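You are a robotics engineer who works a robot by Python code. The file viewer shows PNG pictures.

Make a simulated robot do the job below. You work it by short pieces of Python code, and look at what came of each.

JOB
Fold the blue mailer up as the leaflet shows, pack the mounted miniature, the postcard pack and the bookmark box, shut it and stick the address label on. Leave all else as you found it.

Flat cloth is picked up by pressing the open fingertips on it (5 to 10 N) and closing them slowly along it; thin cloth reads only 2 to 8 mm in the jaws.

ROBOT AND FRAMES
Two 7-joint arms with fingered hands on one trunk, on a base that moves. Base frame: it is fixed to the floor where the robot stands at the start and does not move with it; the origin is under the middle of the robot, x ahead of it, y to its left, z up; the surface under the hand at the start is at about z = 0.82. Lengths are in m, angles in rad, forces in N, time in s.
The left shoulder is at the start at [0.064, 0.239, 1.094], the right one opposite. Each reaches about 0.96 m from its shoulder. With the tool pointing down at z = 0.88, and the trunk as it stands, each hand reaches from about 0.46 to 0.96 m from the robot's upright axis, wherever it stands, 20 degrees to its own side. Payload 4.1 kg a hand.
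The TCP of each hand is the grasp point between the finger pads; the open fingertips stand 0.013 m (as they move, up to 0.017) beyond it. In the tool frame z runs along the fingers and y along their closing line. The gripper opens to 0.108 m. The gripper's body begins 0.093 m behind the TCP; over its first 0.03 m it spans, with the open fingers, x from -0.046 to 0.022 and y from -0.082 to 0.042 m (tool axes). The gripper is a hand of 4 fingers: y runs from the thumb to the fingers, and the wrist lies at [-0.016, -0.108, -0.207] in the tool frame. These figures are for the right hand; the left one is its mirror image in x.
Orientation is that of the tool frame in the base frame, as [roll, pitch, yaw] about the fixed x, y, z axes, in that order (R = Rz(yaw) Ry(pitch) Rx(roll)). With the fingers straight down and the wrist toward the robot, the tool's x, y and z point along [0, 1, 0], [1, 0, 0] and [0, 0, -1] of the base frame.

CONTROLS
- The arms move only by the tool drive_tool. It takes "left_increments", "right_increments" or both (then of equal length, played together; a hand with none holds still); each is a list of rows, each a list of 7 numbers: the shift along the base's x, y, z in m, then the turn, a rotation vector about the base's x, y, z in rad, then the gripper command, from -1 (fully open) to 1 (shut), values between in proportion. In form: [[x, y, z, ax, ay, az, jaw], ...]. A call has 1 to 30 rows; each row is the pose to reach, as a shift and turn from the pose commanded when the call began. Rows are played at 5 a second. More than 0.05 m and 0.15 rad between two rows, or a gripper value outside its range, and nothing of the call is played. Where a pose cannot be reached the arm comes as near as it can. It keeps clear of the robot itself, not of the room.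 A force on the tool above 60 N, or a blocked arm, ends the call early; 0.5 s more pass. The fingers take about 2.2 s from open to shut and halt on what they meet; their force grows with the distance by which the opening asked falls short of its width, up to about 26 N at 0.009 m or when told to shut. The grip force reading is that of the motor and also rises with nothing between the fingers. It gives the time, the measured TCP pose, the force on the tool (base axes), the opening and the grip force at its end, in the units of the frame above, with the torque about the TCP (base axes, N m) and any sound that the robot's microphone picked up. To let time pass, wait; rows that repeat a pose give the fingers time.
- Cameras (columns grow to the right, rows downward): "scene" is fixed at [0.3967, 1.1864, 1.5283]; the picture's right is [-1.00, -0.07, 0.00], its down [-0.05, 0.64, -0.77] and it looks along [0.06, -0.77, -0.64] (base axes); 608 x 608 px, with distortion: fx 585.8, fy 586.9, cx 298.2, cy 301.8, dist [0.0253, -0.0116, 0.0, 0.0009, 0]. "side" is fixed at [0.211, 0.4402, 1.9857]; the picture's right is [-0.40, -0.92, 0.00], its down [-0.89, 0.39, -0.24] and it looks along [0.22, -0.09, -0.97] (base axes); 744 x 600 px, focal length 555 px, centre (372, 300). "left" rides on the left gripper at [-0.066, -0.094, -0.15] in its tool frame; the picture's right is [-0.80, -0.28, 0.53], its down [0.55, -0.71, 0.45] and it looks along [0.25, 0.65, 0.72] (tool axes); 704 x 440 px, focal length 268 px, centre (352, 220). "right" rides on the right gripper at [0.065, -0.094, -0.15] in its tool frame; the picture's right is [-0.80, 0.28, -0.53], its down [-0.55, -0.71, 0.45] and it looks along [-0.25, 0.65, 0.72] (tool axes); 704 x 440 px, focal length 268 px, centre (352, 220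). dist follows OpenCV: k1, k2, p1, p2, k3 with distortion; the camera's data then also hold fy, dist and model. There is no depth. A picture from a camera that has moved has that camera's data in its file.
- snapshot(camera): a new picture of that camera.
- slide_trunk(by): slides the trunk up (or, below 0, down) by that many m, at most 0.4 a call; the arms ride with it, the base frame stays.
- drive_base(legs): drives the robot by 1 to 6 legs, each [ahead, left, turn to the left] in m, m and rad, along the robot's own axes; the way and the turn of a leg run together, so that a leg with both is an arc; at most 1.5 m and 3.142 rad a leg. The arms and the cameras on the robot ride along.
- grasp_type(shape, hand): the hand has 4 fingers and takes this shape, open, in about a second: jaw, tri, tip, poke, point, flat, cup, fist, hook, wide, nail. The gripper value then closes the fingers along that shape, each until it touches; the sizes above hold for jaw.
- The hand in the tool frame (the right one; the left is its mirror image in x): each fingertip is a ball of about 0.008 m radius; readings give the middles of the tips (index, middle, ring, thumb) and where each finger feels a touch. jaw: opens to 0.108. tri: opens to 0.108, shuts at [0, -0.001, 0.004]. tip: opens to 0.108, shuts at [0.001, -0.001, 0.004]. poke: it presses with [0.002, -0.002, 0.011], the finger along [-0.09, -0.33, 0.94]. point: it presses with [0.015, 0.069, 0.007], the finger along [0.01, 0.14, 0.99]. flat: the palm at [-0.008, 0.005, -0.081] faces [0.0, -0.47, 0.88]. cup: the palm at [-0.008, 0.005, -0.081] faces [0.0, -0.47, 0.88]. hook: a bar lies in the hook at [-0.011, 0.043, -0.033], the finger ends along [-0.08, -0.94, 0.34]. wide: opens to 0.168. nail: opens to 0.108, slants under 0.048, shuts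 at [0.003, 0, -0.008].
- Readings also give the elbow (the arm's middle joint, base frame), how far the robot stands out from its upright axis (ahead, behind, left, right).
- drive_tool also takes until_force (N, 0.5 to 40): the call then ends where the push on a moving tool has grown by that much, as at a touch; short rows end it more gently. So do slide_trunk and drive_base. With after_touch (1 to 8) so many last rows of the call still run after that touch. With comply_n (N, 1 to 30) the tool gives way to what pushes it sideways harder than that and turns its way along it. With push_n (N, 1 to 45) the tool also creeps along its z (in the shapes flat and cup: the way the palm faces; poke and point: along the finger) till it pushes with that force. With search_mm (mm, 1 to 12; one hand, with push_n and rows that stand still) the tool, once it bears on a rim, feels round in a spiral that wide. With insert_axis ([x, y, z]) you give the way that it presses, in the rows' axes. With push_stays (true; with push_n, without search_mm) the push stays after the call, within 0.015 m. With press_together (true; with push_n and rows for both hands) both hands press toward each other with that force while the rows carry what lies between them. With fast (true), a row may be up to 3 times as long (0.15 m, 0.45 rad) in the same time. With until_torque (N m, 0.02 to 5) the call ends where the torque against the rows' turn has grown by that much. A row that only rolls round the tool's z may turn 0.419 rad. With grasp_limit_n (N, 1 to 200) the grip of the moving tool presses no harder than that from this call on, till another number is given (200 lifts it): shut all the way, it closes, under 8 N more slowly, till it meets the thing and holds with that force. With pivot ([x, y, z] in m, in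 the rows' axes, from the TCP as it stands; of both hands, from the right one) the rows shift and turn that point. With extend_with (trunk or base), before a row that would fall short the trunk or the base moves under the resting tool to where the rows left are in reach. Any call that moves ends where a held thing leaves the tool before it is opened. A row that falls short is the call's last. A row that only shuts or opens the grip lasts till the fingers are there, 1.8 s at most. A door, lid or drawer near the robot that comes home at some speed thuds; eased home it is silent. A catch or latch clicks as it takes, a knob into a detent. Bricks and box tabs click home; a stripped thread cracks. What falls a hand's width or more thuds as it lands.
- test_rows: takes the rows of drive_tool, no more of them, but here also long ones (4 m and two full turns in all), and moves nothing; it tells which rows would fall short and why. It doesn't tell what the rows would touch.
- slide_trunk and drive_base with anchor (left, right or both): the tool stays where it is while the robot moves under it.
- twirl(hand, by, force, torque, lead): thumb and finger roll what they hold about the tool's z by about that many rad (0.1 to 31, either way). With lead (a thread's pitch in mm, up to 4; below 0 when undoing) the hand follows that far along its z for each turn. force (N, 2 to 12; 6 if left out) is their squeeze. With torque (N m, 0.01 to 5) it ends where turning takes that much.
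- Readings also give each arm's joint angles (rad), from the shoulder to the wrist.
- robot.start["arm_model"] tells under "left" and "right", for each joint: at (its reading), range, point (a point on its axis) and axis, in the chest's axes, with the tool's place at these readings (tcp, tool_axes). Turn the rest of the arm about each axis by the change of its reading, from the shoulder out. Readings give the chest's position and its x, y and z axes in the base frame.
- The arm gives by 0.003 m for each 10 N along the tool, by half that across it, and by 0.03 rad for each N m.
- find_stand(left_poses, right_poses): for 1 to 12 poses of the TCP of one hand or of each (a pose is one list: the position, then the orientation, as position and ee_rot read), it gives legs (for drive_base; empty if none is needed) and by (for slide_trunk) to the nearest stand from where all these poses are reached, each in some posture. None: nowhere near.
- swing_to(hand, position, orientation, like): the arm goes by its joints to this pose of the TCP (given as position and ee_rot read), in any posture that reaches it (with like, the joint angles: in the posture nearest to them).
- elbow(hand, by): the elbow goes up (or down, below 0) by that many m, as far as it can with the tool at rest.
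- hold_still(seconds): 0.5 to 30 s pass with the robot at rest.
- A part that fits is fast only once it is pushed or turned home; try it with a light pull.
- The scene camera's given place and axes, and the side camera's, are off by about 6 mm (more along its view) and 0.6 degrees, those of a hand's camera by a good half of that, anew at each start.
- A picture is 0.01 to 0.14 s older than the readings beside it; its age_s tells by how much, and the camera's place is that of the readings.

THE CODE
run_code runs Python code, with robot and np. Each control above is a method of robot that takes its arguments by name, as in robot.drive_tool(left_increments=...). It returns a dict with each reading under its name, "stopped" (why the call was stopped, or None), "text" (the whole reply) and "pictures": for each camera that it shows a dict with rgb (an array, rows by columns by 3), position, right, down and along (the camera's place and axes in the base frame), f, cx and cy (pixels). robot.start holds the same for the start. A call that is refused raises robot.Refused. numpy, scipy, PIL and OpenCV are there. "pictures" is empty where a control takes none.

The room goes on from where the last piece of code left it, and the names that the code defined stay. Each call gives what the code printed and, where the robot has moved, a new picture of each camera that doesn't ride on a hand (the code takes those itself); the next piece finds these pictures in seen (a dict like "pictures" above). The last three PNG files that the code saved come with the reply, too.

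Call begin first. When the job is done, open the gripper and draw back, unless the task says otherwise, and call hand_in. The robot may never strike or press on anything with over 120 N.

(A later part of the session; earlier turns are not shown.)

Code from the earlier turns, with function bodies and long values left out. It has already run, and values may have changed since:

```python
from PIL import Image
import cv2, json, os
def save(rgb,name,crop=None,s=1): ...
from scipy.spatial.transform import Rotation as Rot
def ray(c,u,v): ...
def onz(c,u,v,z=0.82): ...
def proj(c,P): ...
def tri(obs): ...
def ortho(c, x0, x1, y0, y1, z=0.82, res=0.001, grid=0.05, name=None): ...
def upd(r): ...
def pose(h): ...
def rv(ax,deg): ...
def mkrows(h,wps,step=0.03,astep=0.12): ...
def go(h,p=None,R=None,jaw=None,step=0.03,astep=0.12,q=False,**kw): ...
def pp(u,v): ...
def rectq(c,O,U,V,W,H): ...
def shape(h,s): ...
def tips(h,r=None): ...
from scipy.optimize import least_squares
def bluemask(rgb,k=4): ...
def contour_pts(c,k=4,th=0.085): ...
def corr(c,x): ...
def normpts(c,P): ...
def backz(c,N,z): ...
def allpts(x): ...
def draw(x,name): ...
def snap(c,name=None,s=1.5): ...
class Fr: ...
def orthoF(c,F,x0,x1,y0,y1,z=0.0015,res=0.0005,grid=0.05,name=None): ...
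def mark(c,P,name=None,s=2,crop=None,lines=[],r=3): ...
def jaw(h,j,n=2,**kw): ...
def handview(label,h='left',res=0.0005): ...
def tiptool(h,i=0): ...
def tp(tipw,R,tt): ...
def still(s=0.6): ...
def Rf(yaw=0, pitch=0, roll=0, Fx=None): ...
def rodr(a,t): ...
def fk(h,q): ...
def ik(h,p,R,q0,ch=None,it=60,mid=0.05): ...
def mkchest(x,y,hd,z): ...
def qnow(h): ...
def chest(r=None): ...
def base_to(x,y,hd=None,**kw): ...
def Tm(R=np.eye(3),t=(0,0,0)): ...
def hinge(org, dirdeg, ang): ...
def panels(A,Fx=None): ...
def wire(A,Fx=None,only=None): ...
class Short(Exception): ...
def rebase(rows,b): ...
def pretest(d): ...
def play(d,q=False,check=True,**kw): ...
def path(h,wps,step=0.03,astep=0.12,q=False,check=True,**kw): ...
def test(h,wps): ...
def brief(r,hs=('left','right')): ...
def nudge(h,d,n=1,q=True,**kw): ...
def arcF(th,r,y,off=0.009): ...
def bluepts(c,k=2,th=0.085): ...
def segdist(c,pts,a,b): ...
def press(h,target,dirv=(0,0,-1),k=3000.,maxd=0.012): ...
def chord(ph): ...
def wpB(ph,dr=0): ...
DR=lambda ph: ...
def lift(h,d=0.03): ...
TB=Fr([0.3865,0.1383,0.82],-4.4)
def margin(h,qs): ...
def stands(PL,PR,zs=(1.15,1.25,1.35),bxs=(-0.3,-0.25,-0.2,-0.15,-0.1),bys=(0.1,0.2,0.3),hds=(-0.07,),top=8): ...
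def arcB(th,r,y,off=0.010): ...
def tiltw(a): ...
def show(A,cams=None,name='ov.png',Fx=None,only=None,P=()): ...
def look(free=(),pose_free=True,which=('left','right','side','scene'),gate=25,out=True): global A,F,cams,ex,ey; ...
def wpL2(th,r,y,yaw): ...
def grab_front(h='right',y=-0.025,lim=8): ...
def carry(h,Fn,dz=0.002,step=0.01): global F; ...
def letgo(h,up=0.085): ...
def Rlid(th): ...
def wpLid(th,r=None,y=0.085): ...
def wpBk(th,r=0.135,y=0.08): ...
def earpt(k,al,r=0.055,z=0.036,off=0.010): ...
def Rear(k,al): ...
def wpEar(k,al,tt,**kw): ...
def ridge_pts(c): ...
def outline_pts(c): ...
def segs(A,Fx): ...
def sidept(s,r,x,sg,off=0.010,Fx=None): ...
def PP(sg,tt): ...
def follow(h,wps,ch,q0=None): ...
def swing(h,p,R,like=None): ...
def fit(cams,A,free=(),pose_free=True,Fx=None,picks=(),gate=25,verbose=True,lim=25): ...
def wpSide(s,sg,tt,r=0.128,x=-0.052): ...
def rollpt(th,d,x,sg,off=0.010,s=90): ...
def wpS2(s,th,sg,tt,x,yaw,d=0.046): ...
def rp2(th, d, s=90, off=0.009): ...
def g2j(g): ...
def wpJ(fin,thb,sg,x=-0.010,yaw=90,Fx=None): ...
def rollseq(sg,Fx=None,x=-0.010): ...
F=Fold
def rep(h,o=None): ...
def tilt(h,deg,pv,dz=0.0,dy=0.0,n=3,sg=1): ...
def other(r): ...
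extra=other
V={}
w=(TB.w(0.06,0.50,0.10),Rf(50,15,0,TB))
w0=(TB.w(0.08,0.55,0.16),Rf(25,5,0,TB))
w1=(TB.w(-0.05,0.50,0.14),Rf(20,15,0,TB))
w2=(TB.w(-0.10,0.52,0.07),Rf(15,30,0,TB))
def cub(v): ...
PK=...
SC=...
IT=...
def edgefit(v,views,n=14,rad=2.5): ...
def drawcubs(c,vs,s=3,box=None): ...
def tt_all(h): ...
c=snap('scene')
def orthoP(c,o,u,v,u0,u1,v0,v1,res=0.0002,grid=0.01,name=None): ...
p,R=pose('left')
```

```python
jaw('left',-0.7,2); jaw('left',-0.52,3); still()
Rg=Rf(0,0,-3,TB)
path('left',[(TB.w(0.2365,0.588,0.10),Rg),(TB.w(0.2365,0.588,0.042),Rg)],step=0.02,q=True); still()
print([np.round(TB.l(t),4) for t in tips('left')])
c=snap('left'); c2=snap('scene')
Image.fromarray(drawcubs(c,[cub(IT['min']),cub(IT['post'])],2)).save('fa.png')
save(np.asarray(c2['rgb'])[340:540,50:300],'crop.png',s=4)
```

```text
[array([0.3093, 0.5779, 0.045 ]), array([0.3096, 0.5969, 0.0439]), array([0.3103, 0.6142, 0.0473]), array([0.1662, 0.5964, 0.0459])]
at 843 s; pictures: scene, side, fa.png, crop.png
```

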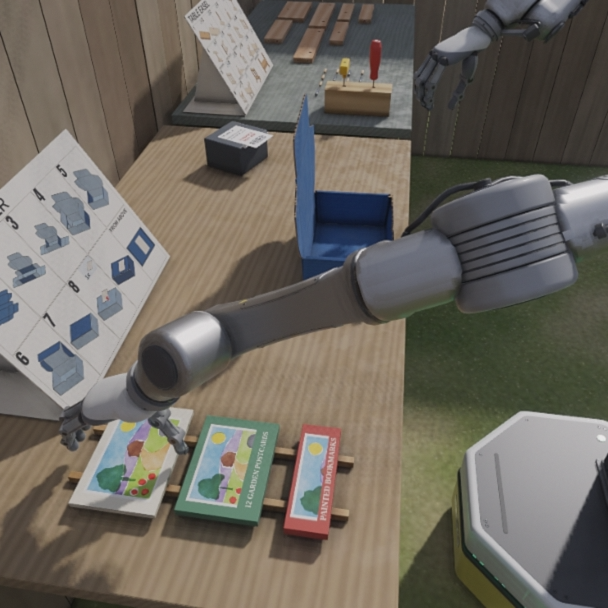

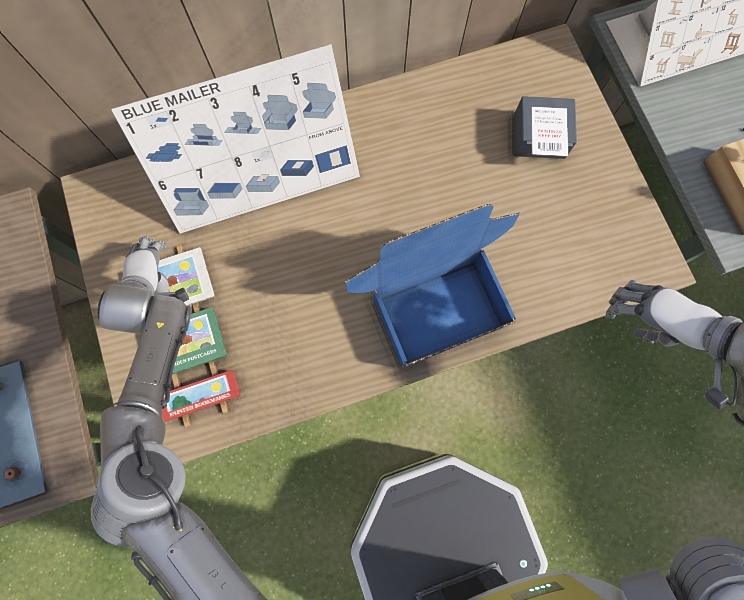

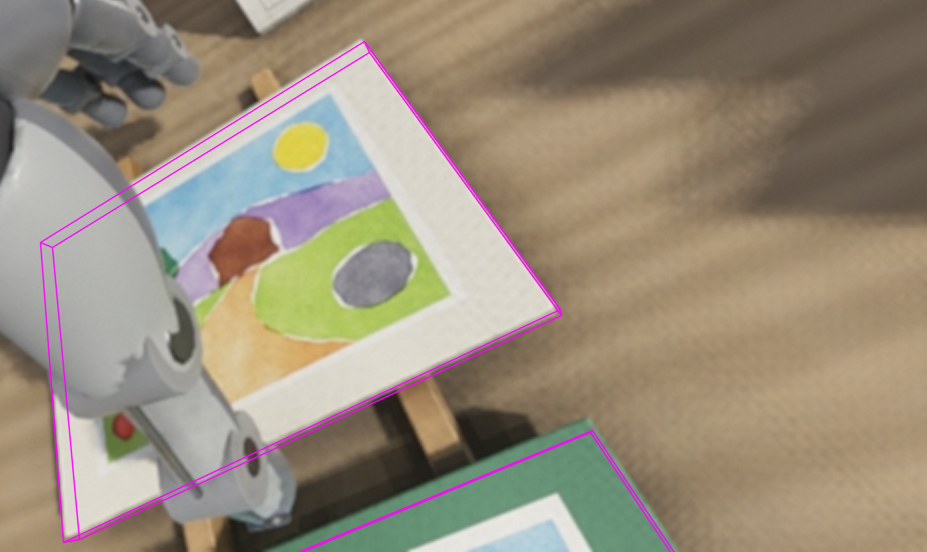

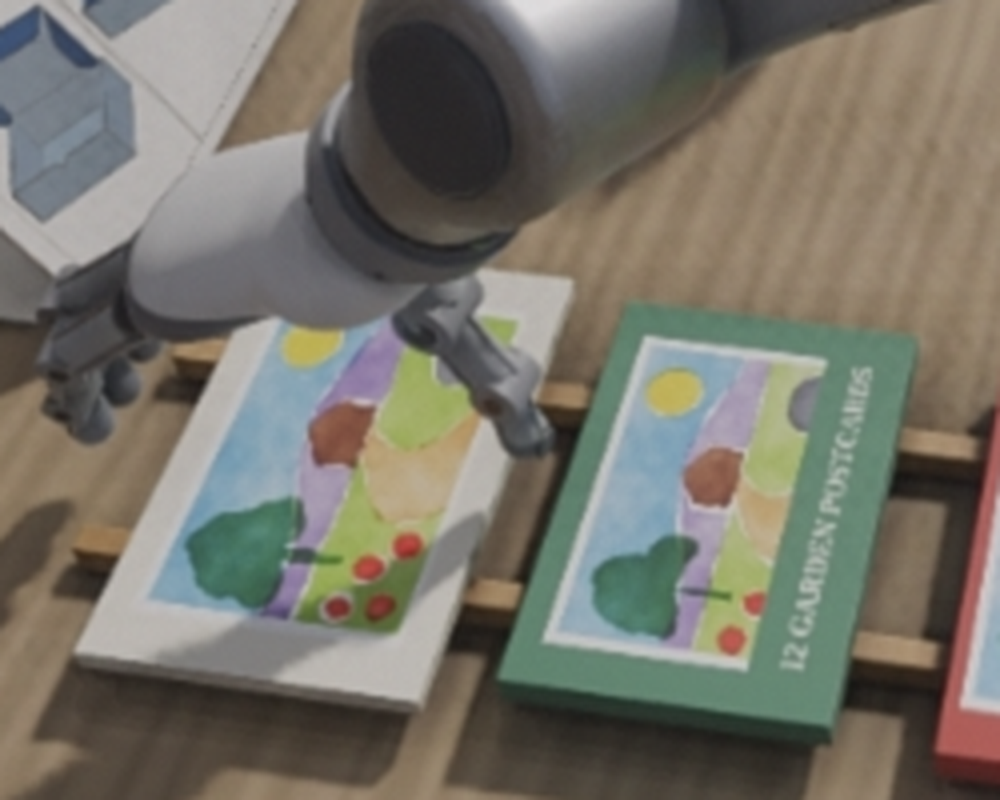

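```python
V['d']=c
orthoF(c,TB,0.13,0.20,0.50,0.58,z=0.0255,res=0.0001,grid=0.01,name='o1.png')
for k,v0 in (('min',IT['min']),('post',[0.102,0.5967,0,0.109,0.151,0.010,0.0255]),('book',[-0.014,0.597,0,0.056,0.161,0.010,0.025])):
    v,e,n=edgefit(np.array(v0),['a','b','d','c','scene'],rad=3.5); IT[k]=v; print(k,np.round(v,4),e,n,'x',v[0]-v[3]/2,v[0]+v[3]/2)
Image.fromarray(drawcubs(c,[cub(IT['min']),cub(IT['post'])],2)).save('fa.png')
Image.fromarray(drawcubs(V['a'],[cub(v) for v in IT.values()],3)).save('fb.png')
```

```text
min [ 0.2361  0.5946 -0.2169  0.1127  0.1673  0.01    0.0203] 0.3706683704081999 240 x 0.17978390672021877 0.29244924150101204
post [ 0.1006  0.5969 -0.0635  0.1046  0.15    0.0082  0.0258] 0.3960998255183855 174 x 0.0483309506092141 0.15292268555688132
book [-0.0143  0.597  -0.248   0.0551  0.1611  0.011   0.0228] 0.27153819429930914 146 x -0.04186856213649763 0.013228257118177067
at 843 s; pictures: o1.png, fa.png, fb.png
```

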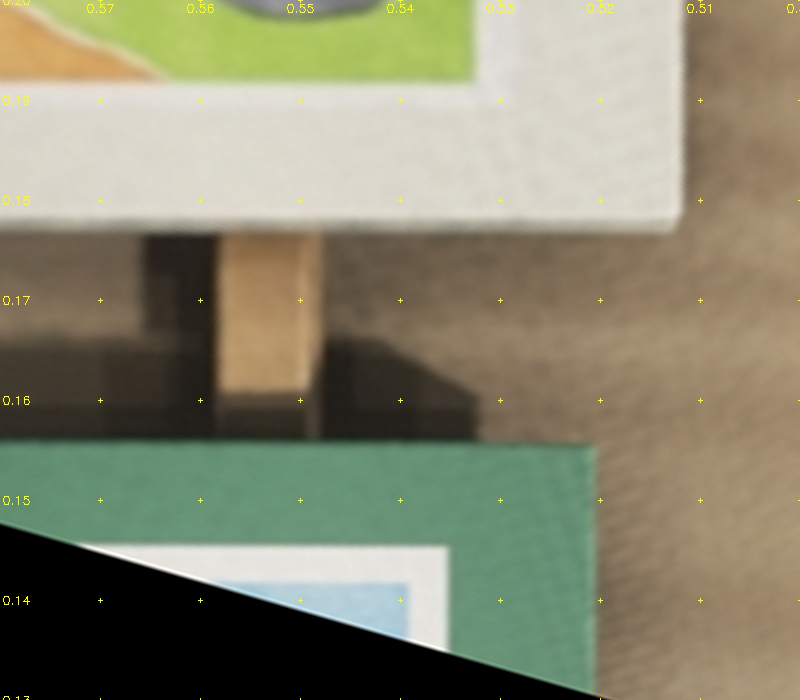

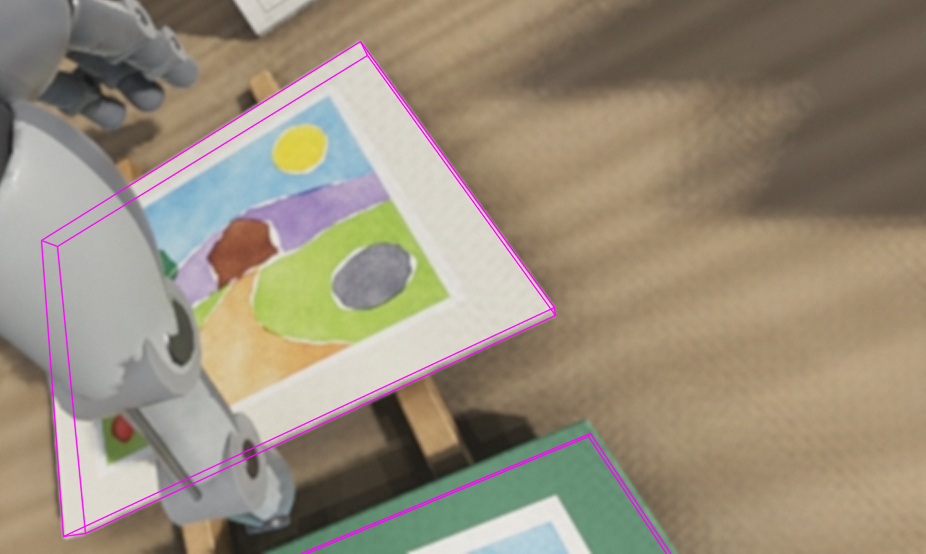

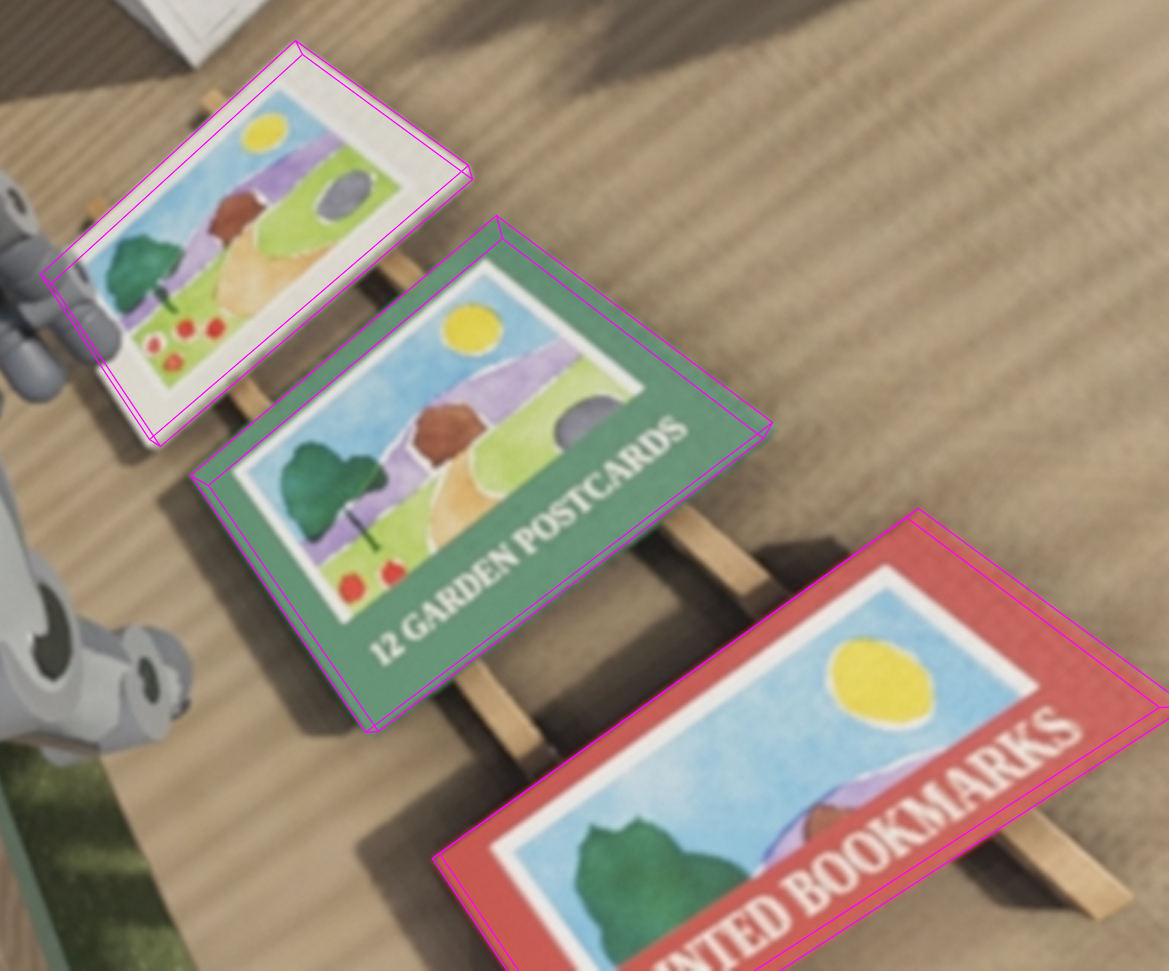

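```python
r=path('left',[(TB.w(0.238,0.588,0.032),Rg),(TB.w(0.238,0.588,0.0158),Rg)],step=0.004,until_force=3,q=True); r=still(0.6)
print(TB.l(pose('left')[0]),r['left_force'],[np.round(TB.l(t),4) for t in tips('left')],[l for l in r['text'].split('\n') if 'touch' in l])
if abs(TB.l(pose('left')[0])[2]-0.0158)<0.002:
    r=jaw('left',0.2,6,grasp_limit_n=10); extra(r); r=still(0.8)
    print(r['left_finger_gap'],r['left_finger_force'],r['left_force'],[np.round(TB.l(t),4) for t in tips('left')],[l for l in r['text'].split('\n') if 'touch' in l])
c=snap('left','l.png'); c2=snap('scene'); save(np.asarray(c2['rgb'])[340:540,50:300],'crop.png',s=4)
```

```text
[0.2374 0.5909 0.0161] [-0.1, -0.7, 0.0] [array([0.3086, 0.5827, 0.0184]), array([0.3087, 0.6017, 0.0173]), array([0.3092, 0.619 , 0.0207]), array([0.1653, 0.5994, 0.0195])] []
0.1091 9.8 [0.5, -0.5, 0.0] [array([0.2957, 0.5808, 0.0121]), array([0.2949, 0.5979, 0.0115]), array([0.2948, 0.6171, 0.0155]), array([0.1688, 0.5969, 0.0182])] ['left_touch: [[-0.009, 0.053, -0.0006], [0.0097, 0.0531, 0.0042], [0.0273, 0.054, -0.0001], [0.0089, -0.0624, -0.0034]]']
at 850 s; pictures: scene, side, l.png, crop.png
```

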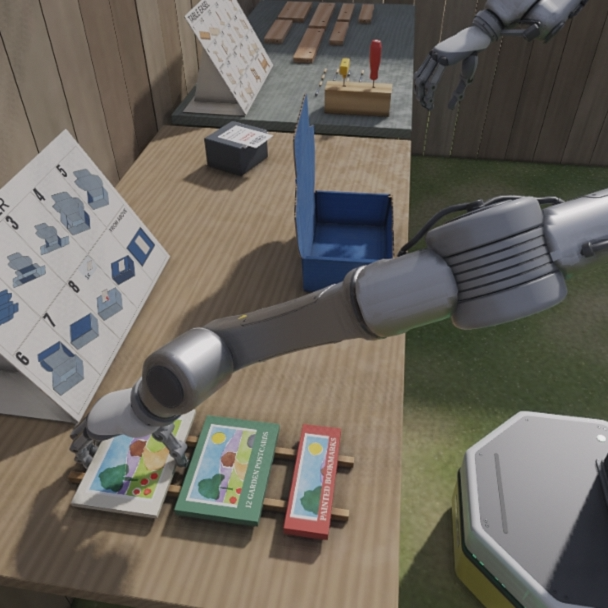

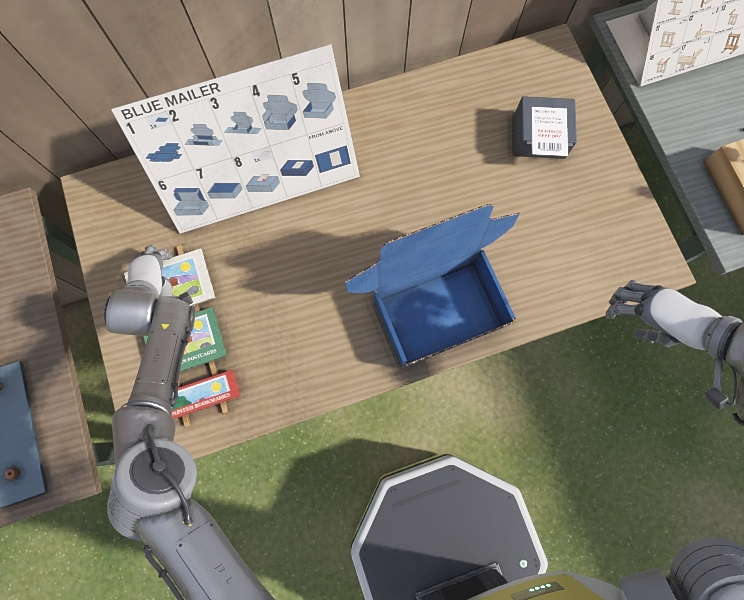

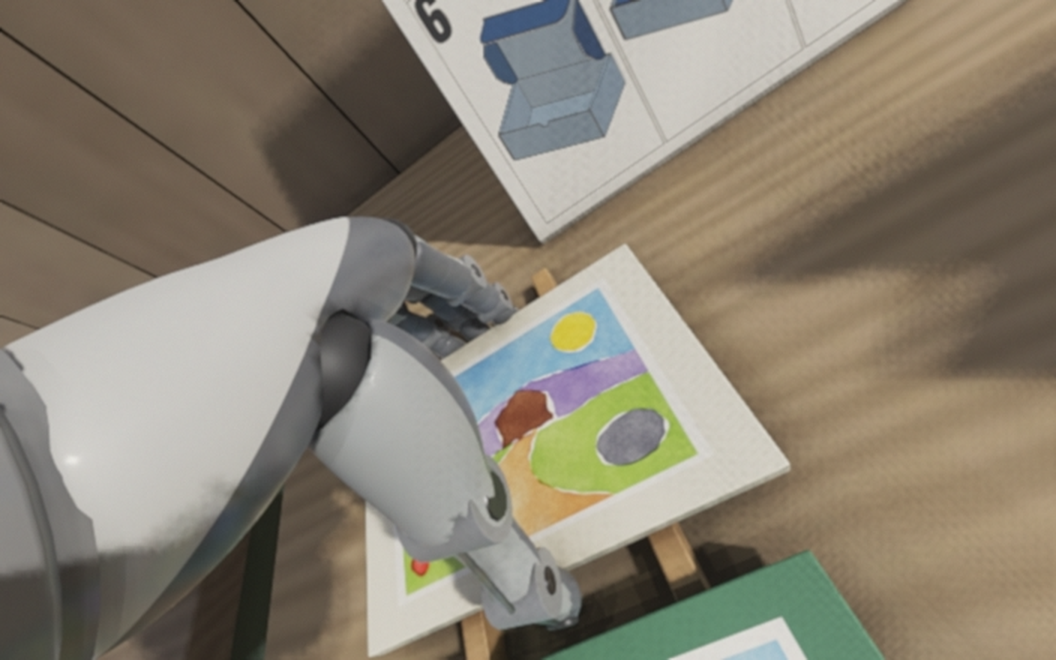

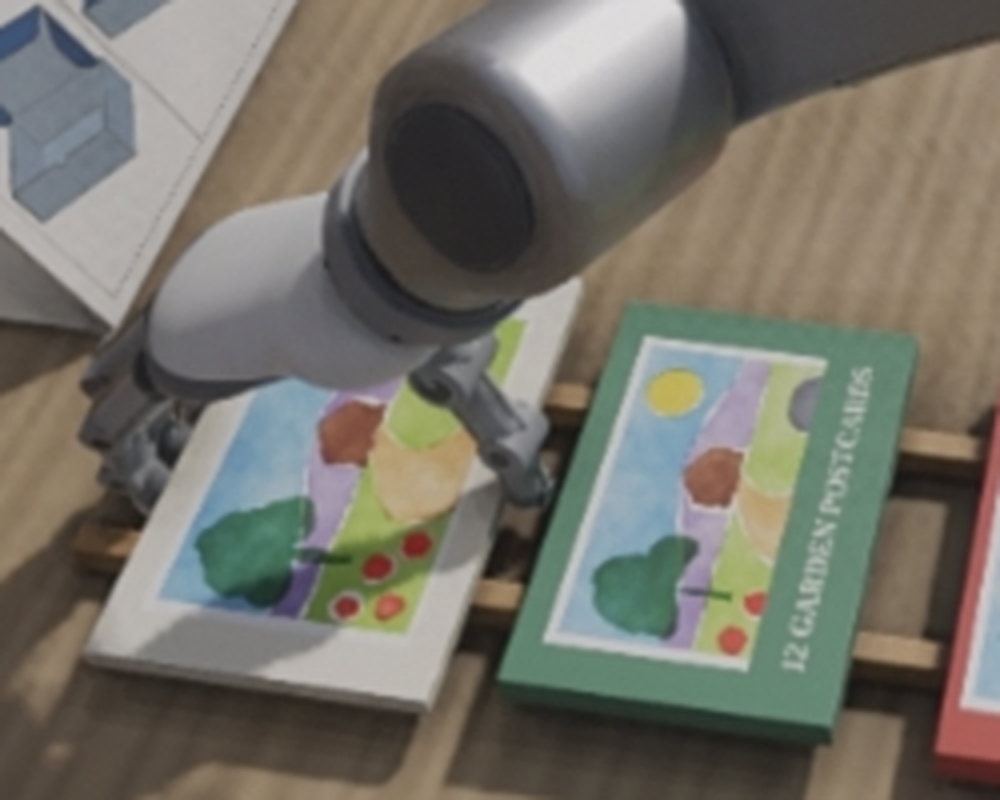

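```python
jaw('left',-0.45,4); still()
Rg=Rf(0,1.5,-3,TB)
path('left',[(TB.w(0.2335,0.588,0.0150),Rg)],step=0.002,q=True); r=still()
print(TB.l(pose('left')[0]),r['left_force'],[np.round(TB.l(t),4) for t in tips('left')],[l for l in r['text'].split('\n') if 'touch' in l])
r=jaw('left',0.2,6,grasp_limit_n=12); extra(r); r=still(0.8)
print(r['left_finger_gap'],r['left_finger_force'],r['left_force'],[np.round(TB.l(t),4) for t in tips('left')],[l for l in r['text'].split('\n') if 'touch' in l])
c=snap('left','l.png'); c2=snap('scene'); save(np.asarray(c2['rgb'])[340:540,50:300],'crop.png',s=4)
```

```text
[0.2331 0.5877 0.0135] [0.2, -0.2, 0.0] [array([0.3018, 0.5789, 0.0157]), array([0.3018, 0.597 , 0.0138]), array([0.3024, 0.6158, 0.0168]), array([0.1654, 0.5954, 0.0138])] []
0.1099 12.6 [1.3, 0.6, 3.1] [array([0.2967, 0.5793, 0.0132]), array([0.2956, 0.598 , 0.012 ]), array([0.2948, 0.6147, 0.0145]), array([0.1669, 0.5944, 0.0125])] ['left_touch: [[-0.0085, 0.0571, -0.0034], [0.0101, 0.0571, 0.0026], [0.027, 0.0573, -0.0008], [0.0074, -0.058, -0.0063]]']
at 857 s; pictures: scene, side, l.png, crop.png
```

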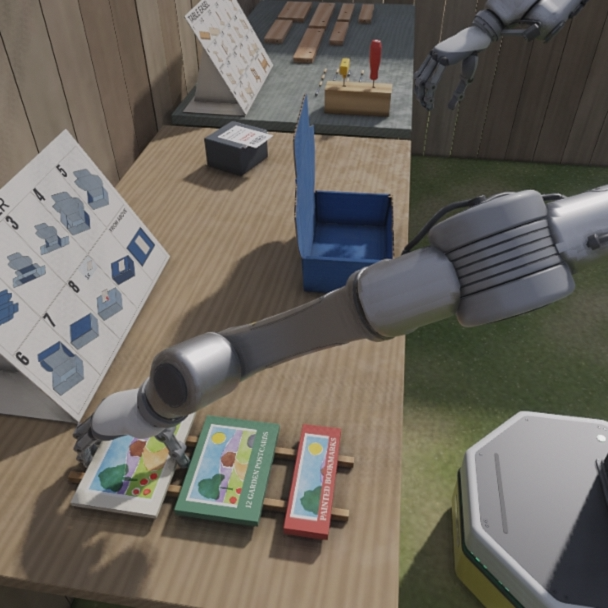

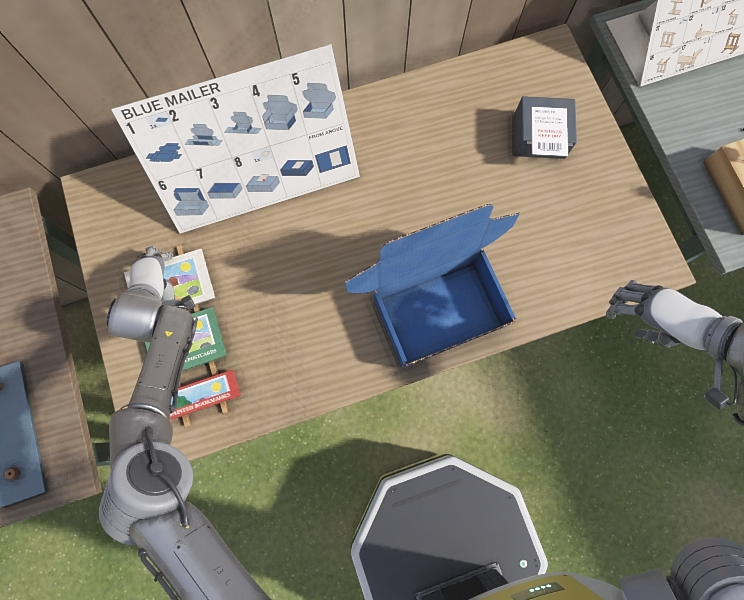

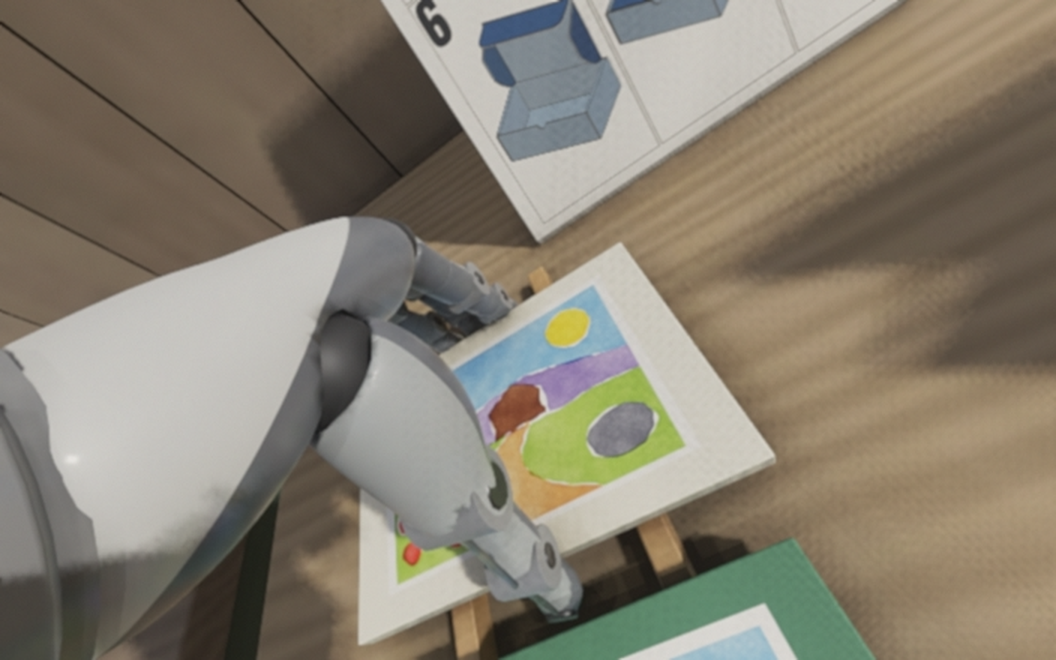

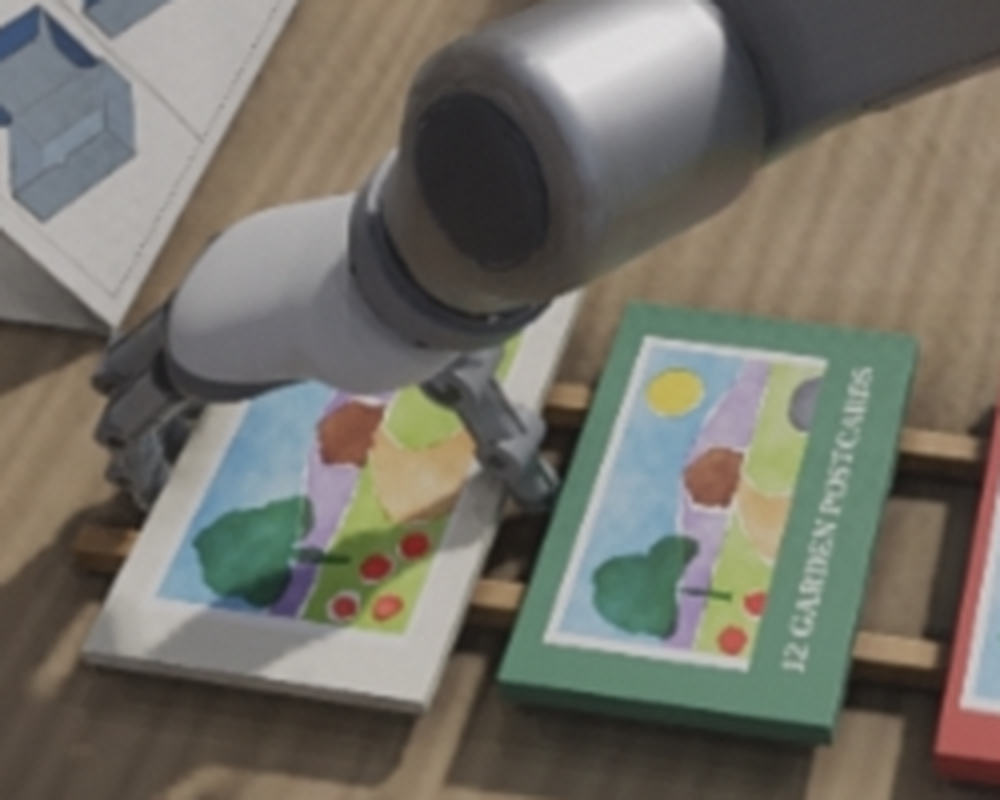

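```python
pg,Rg0=pose('left'); cmin=TB.w(0.2315,0.5955,0.0143); HOLD=(Rg0.inv().apply(cmin-pg),Rg0.inv()*TB.R)
r=nudge('left',[0,0,0.010],4); extra(r); r=still(1.0)
print(r['left_finger_gap'],r['left_finger_force'],r['left_mean force'],[l for l in r['text'].split('\n') if 'touch' in l])
r=nudge('left',[0,0,0.030],4); extra(r); r=still(2.0)
print(r['left_finger_gap'],r['left_finger_force'],r['left_mean force'],[l for l in r['text'].split('\n') if 'touch' in l])
def heldcub(h,W,L,T):
    p,R=pose(h); c=p+R.apply(HOLD[0]); Rr=R*HOLD[1]
    return np.array([c+Rr.apply([sx*W/2,sy*L/2,z]) for z in (T/2,-T/2) for sx,sy in ((1,-1),(-1,-1),(-1,1),(1,1))])
c=snap('left'); c2=snap('scene')
Image.fromarray(drawcubs(c,[heldcub('left',0.114,0.17,0.008)],2.5)).save('fa.png'); Image.fromarray(drawcubs(c2,[heldcub('left',0.114,0.17,0.008)],5)).save('fb.png')
```

```text
0.1094 12.4 [-0.13, 0.21, -0.59] ['left_touch: [[-0.0087, 0.0564, -0.002], [0.0098, 0.0571, 0.0024], [0.0269, 0.0577, -0.0012], [0.0068, -0.0581, -0.0047]]']
0.1104 11.7 [-0.04, -0.16, -0.58] ['left_touch: [[-0.0088, 0.0558, 0.0], [0.0087, 0.0552, 0.0027], -, [0.0073, -0.0593, -0.0061]]']
at 863 s; pictures: scene, side, fa.png, fb.png
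```

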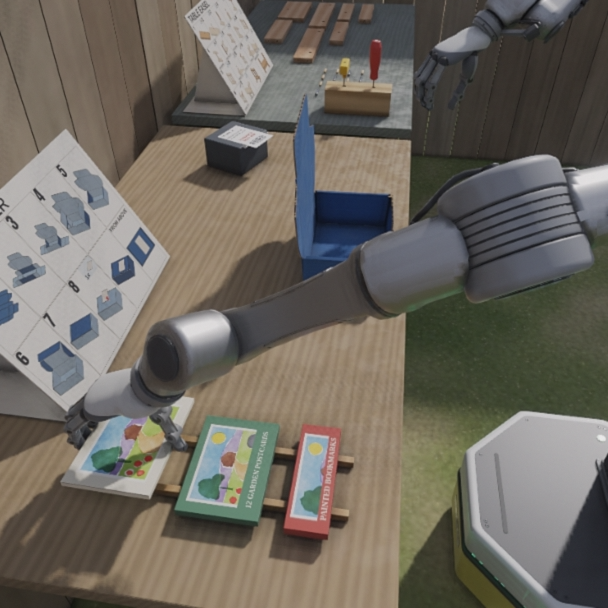

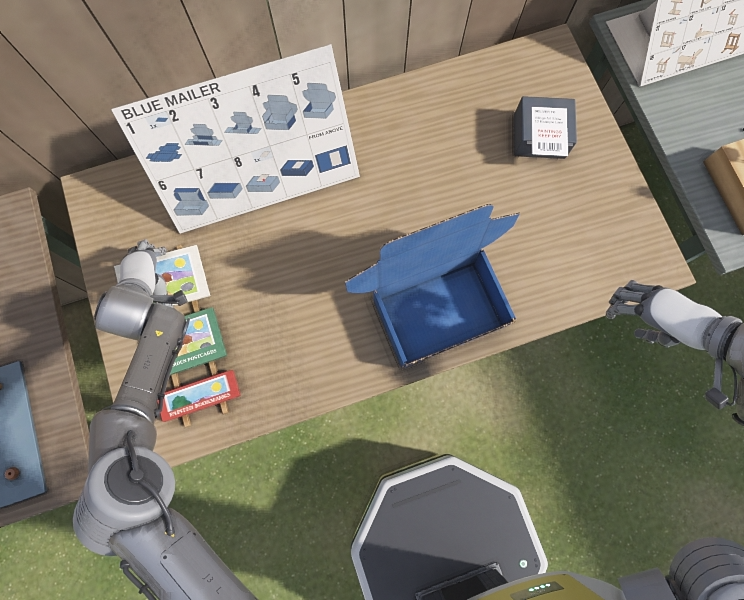

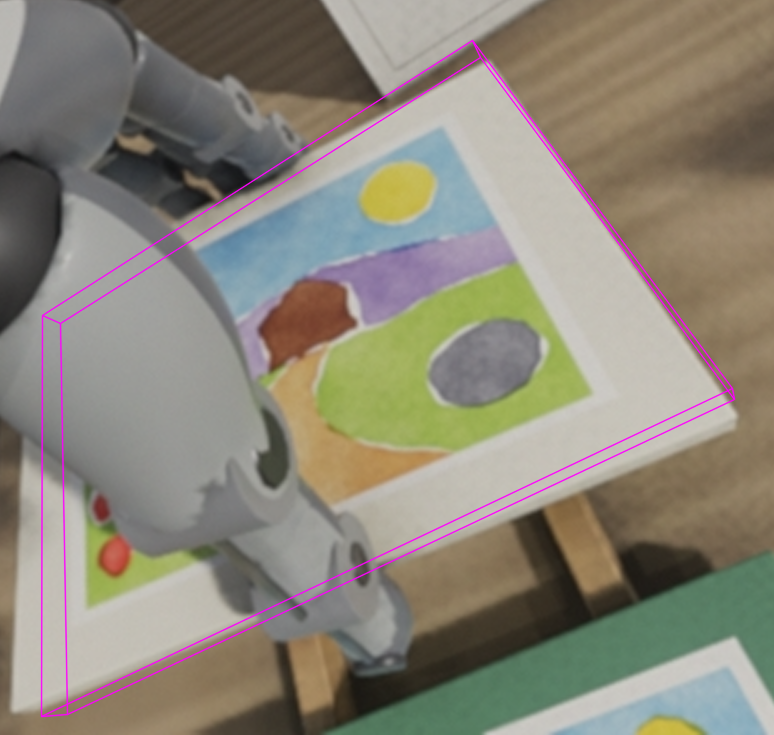

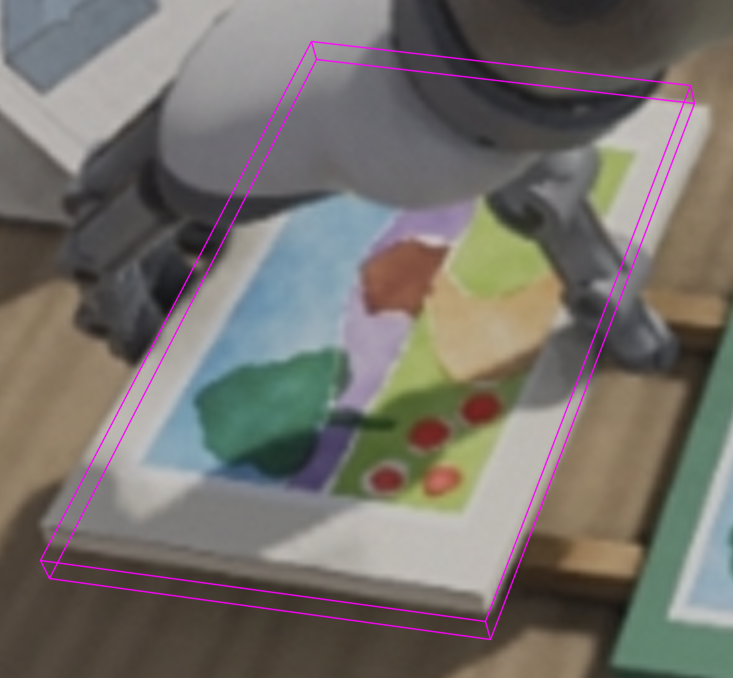

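```python
from scipy.spatial import ConvexHull
from scipy.ndimage import map_coordinates
def cub6(c,Rr,W,L,T): return np.array([c+Rr.apply([sx*W/2,sy*L/2,z]) for z in (T/2,-T/2) for sx,sy in ((1,-1),(-1,-1),(-1,1),(1,1))])
def edgefit6(c0,R0,dims,cs,picks=(),n=16,rad=3):
    E=[(0,1),(1,2),(2,3),(3,0),(4,5),(5,6),(6,7),(7,4)]
    mk=lambda v: cub6(c0+v[:3]/1000,R0*Rot.from_rotvec(np.radians(v[3:])),*dims)
    v=np.zeros(6)
    if picks:
        v=least_squares(lambda w:np.concatenate([proj(c,mk(w)[i])[0]-px for c,i,px in picks]+[w*0.02]),v).x
    for it in range(3):
        obs=[]; P=mk(v)
        for c in cs:
            uv=proj(c,P); hv=list(ConvexHull(uv).vertices); im=np.asarray(c['rgb']).astype(float)
            for i,j in zip(hv,hv[1:]+hv[:1]):
                if (i,j) not in E and (j,i) not in E: continue
                for t in np.linspace(0.06,0.94,n):
                    q=proj(c,np.array([P[i]+(P[j]-P[i])*t,P[i]+(P[j]-P[i])*(t+0.01)])); d=q[1]-q[0]; d/=np.linalg.norm(d); nn=np.array([-d[1],d[0]])
                    s=np.arange(-rad-1,rad+1.01,0.25); pts=q[0]+s[:,None]*nn
                    if pts.min()<1 or pts[:,0].max()>im.shape[1]-2 or pts[:,1].max()>im.shape[0]-2: continue
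                    pr=np.stack([sum(map_coordinates(im[...,ch],[(pts+e*d)[:,1],(pts+e*d)[:,0]],order=1) for e in (-1,0,1))/3 for ch in range(3)],1)
                    g=np.linalg.norm(pr[8:]-pr[:-8],axis=1); m=g.argmax()
                    if g[m]>22 and 0<m<len(g)-1: obs.append((c,i,j,t,q[0]+s[m+4]*nn,nn))
        def res(w):
            P=mk(w); return np.array([np.dot(proj(c,P[i]+(P[j]-P[i])*t)[0]-o,nn) for c,i,j,t,o,nn in obs])
        s=least_squares(res,v,loss='cauchy',f_scale=0.5); v=s.x
    return c0+v[:3]/1000,R0*Rot.from_rotvec(np.radians(v[3:])),np.median(np.abs(s.fun))
im0=np.asarray(c['rgb']).astype(float)
r=still(3.0); print(r['left_finger_gap'],r['left_finger_force'],r['left_fingertips'],[l for l in r['text'].split('\n') if 'touch' in l])
c=snap('left'); c2=snap('scene'); im1=np.asarray(c['rgb']).astype(float)
save(np.clip(np.abs(im1-im0)*3,0,255).astype(np.uint8),'diff.png',s=1.3); save(c['rgb'],'l.png',s=1.6)
```

```text
0.1106 12.2 [[-0.009, 0.0648, 0.0041], [0.009, 0.0631, 0.0031], [0.0281, 0.064, -0.0002], [0.0079, -0.0635, 0.0012]] ['left_touch: [[-0.0086, 0.0568, -0.002], [0.0102, 0.0581, 0.0034], [0.0285, 0.0582, -0.0011], [0.0068, -0.0577, -0.006]]']
at 866 s; pictures: scene, side, diff.png, l.png
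```

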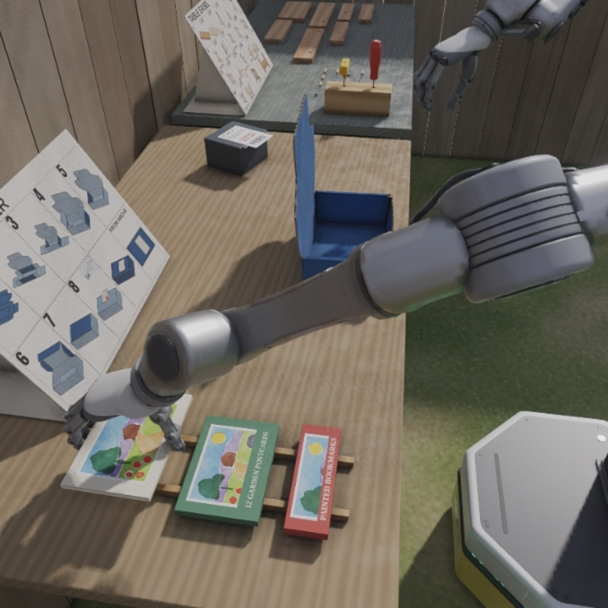

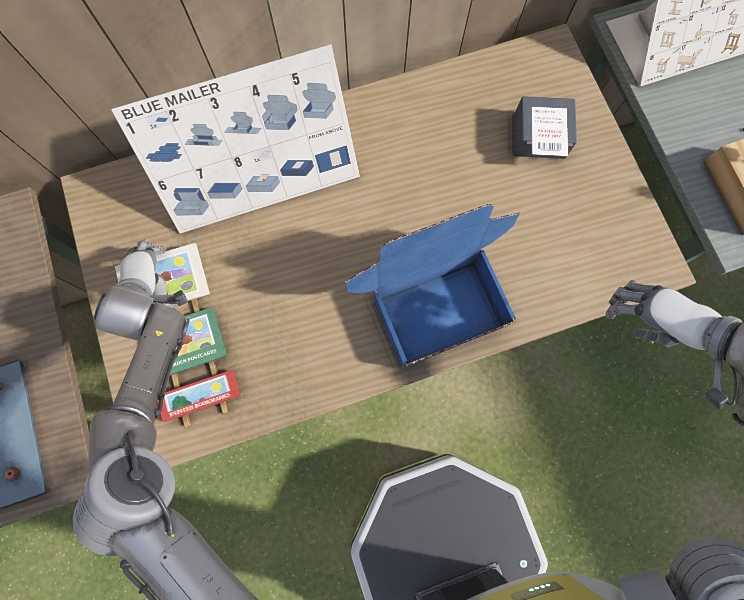

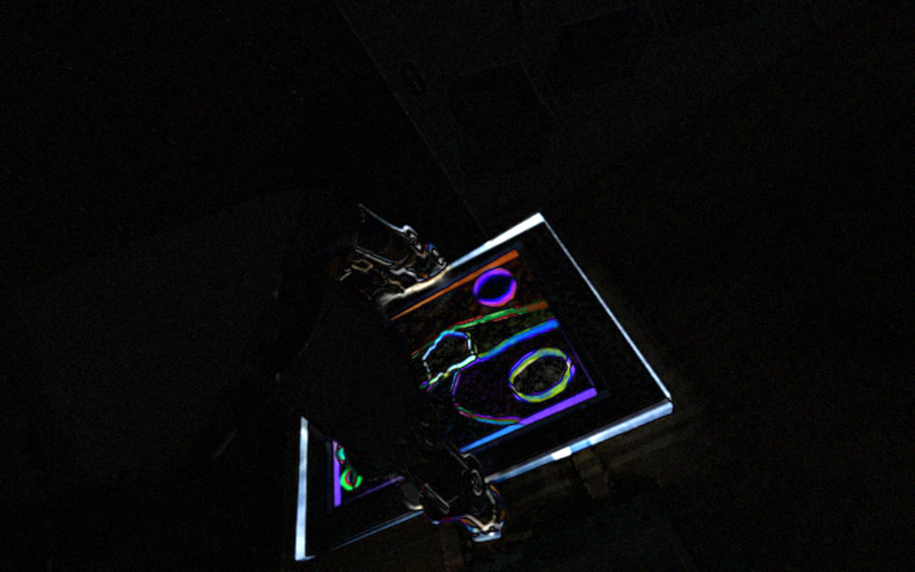

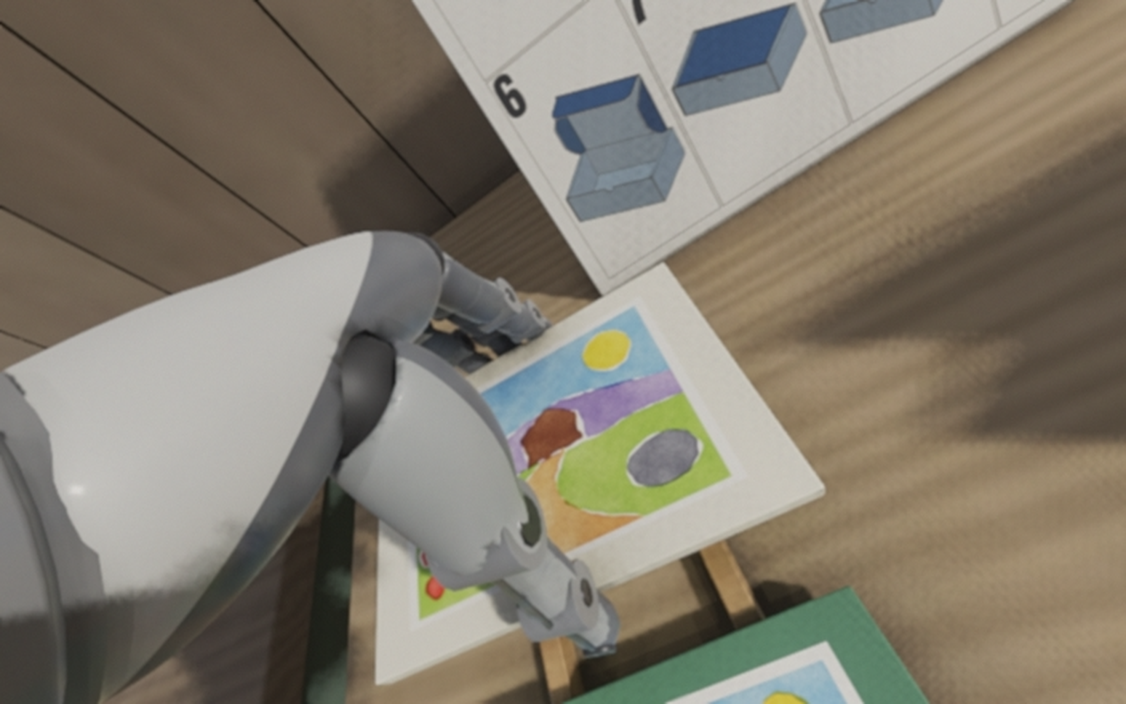

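```python
def touch(r,h='left'): return [l[len(h)+8:] for l in r['text'].split('\n') if l.startswith(h+'_touch')]
Rg=Rf(0,1.5,-3,TB); RF=Rf(0,1.5,-3)
w=[(TB.w(0.22,0.50,0.056),Rg),(TB.w(0.16,0.40,0.05),Rg),(F.w(-0.02,0.27,0.05),RF)]
w2=[(F.w(-0.02,0.27,0.115),RF),(F.w(-0.02,0.0,0.115),RF),(F.w(-0.002,-0.008,0.10),RF),(F.w(-0.002,-0.008,0.012),RF)]
print(test('left',w+w2))
r=path('left',w[:1],step=0.012,q=True); extra(r); r=still(0.6); print(r['left_finger_gap'],touch(r))
r=path('left',w[1:],step=0.014,q=True); extra(r); r=still(0.6); print(r['left_finger_gap'],touch(r))
c=snap('left','l.png'); c2=snap('scene'); c3=snap('side')
p,R=pose('left'); cc,Rr,e=edgefit6(p+R.apply(HOLD[0]),R*HOLD[1],(0.114,0.169,0.0085),[c,c2,c3],rad=6); print(F.l(cc),(F.R.inv()*Rr).as_euler('xyz',degrees=True),e,F.l(p))
Image.fromarray(drawcubs(c,[cub6(cc,Rr,0.114,0.169,0.0085)],2.5)).save('fa.png'); Image.fromarray(drawcubs(c2,[cub6(cc,Rr,0.114,0.169,0.0085)],5)).save('fb.png')
```

```text
every row is in reach
True
0.1102 ['[[-0.0103, 0.0554, -0.0008], [0.009, 0.0571, 0.0035], [0.0268, 0.0571, -0.001], [0.0075, -0.0578, -0.0063]]']
0.1105 ['[[-0.0087, 0.057, -0.002], [0.0087, 0.0573, 0.003], [0.0274, 0.0581, -0.0022], [0.0073, -0.0583, -0.005]]']
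[-0.018   0.2754  0.0488] [ 2.7928 -0.8874 -1.5048] 0.49325562253905536 [-0.0195  0.2695  0.0536]
at 875 s; pictures: scene, side, l.png, fa.png, fb.png
```

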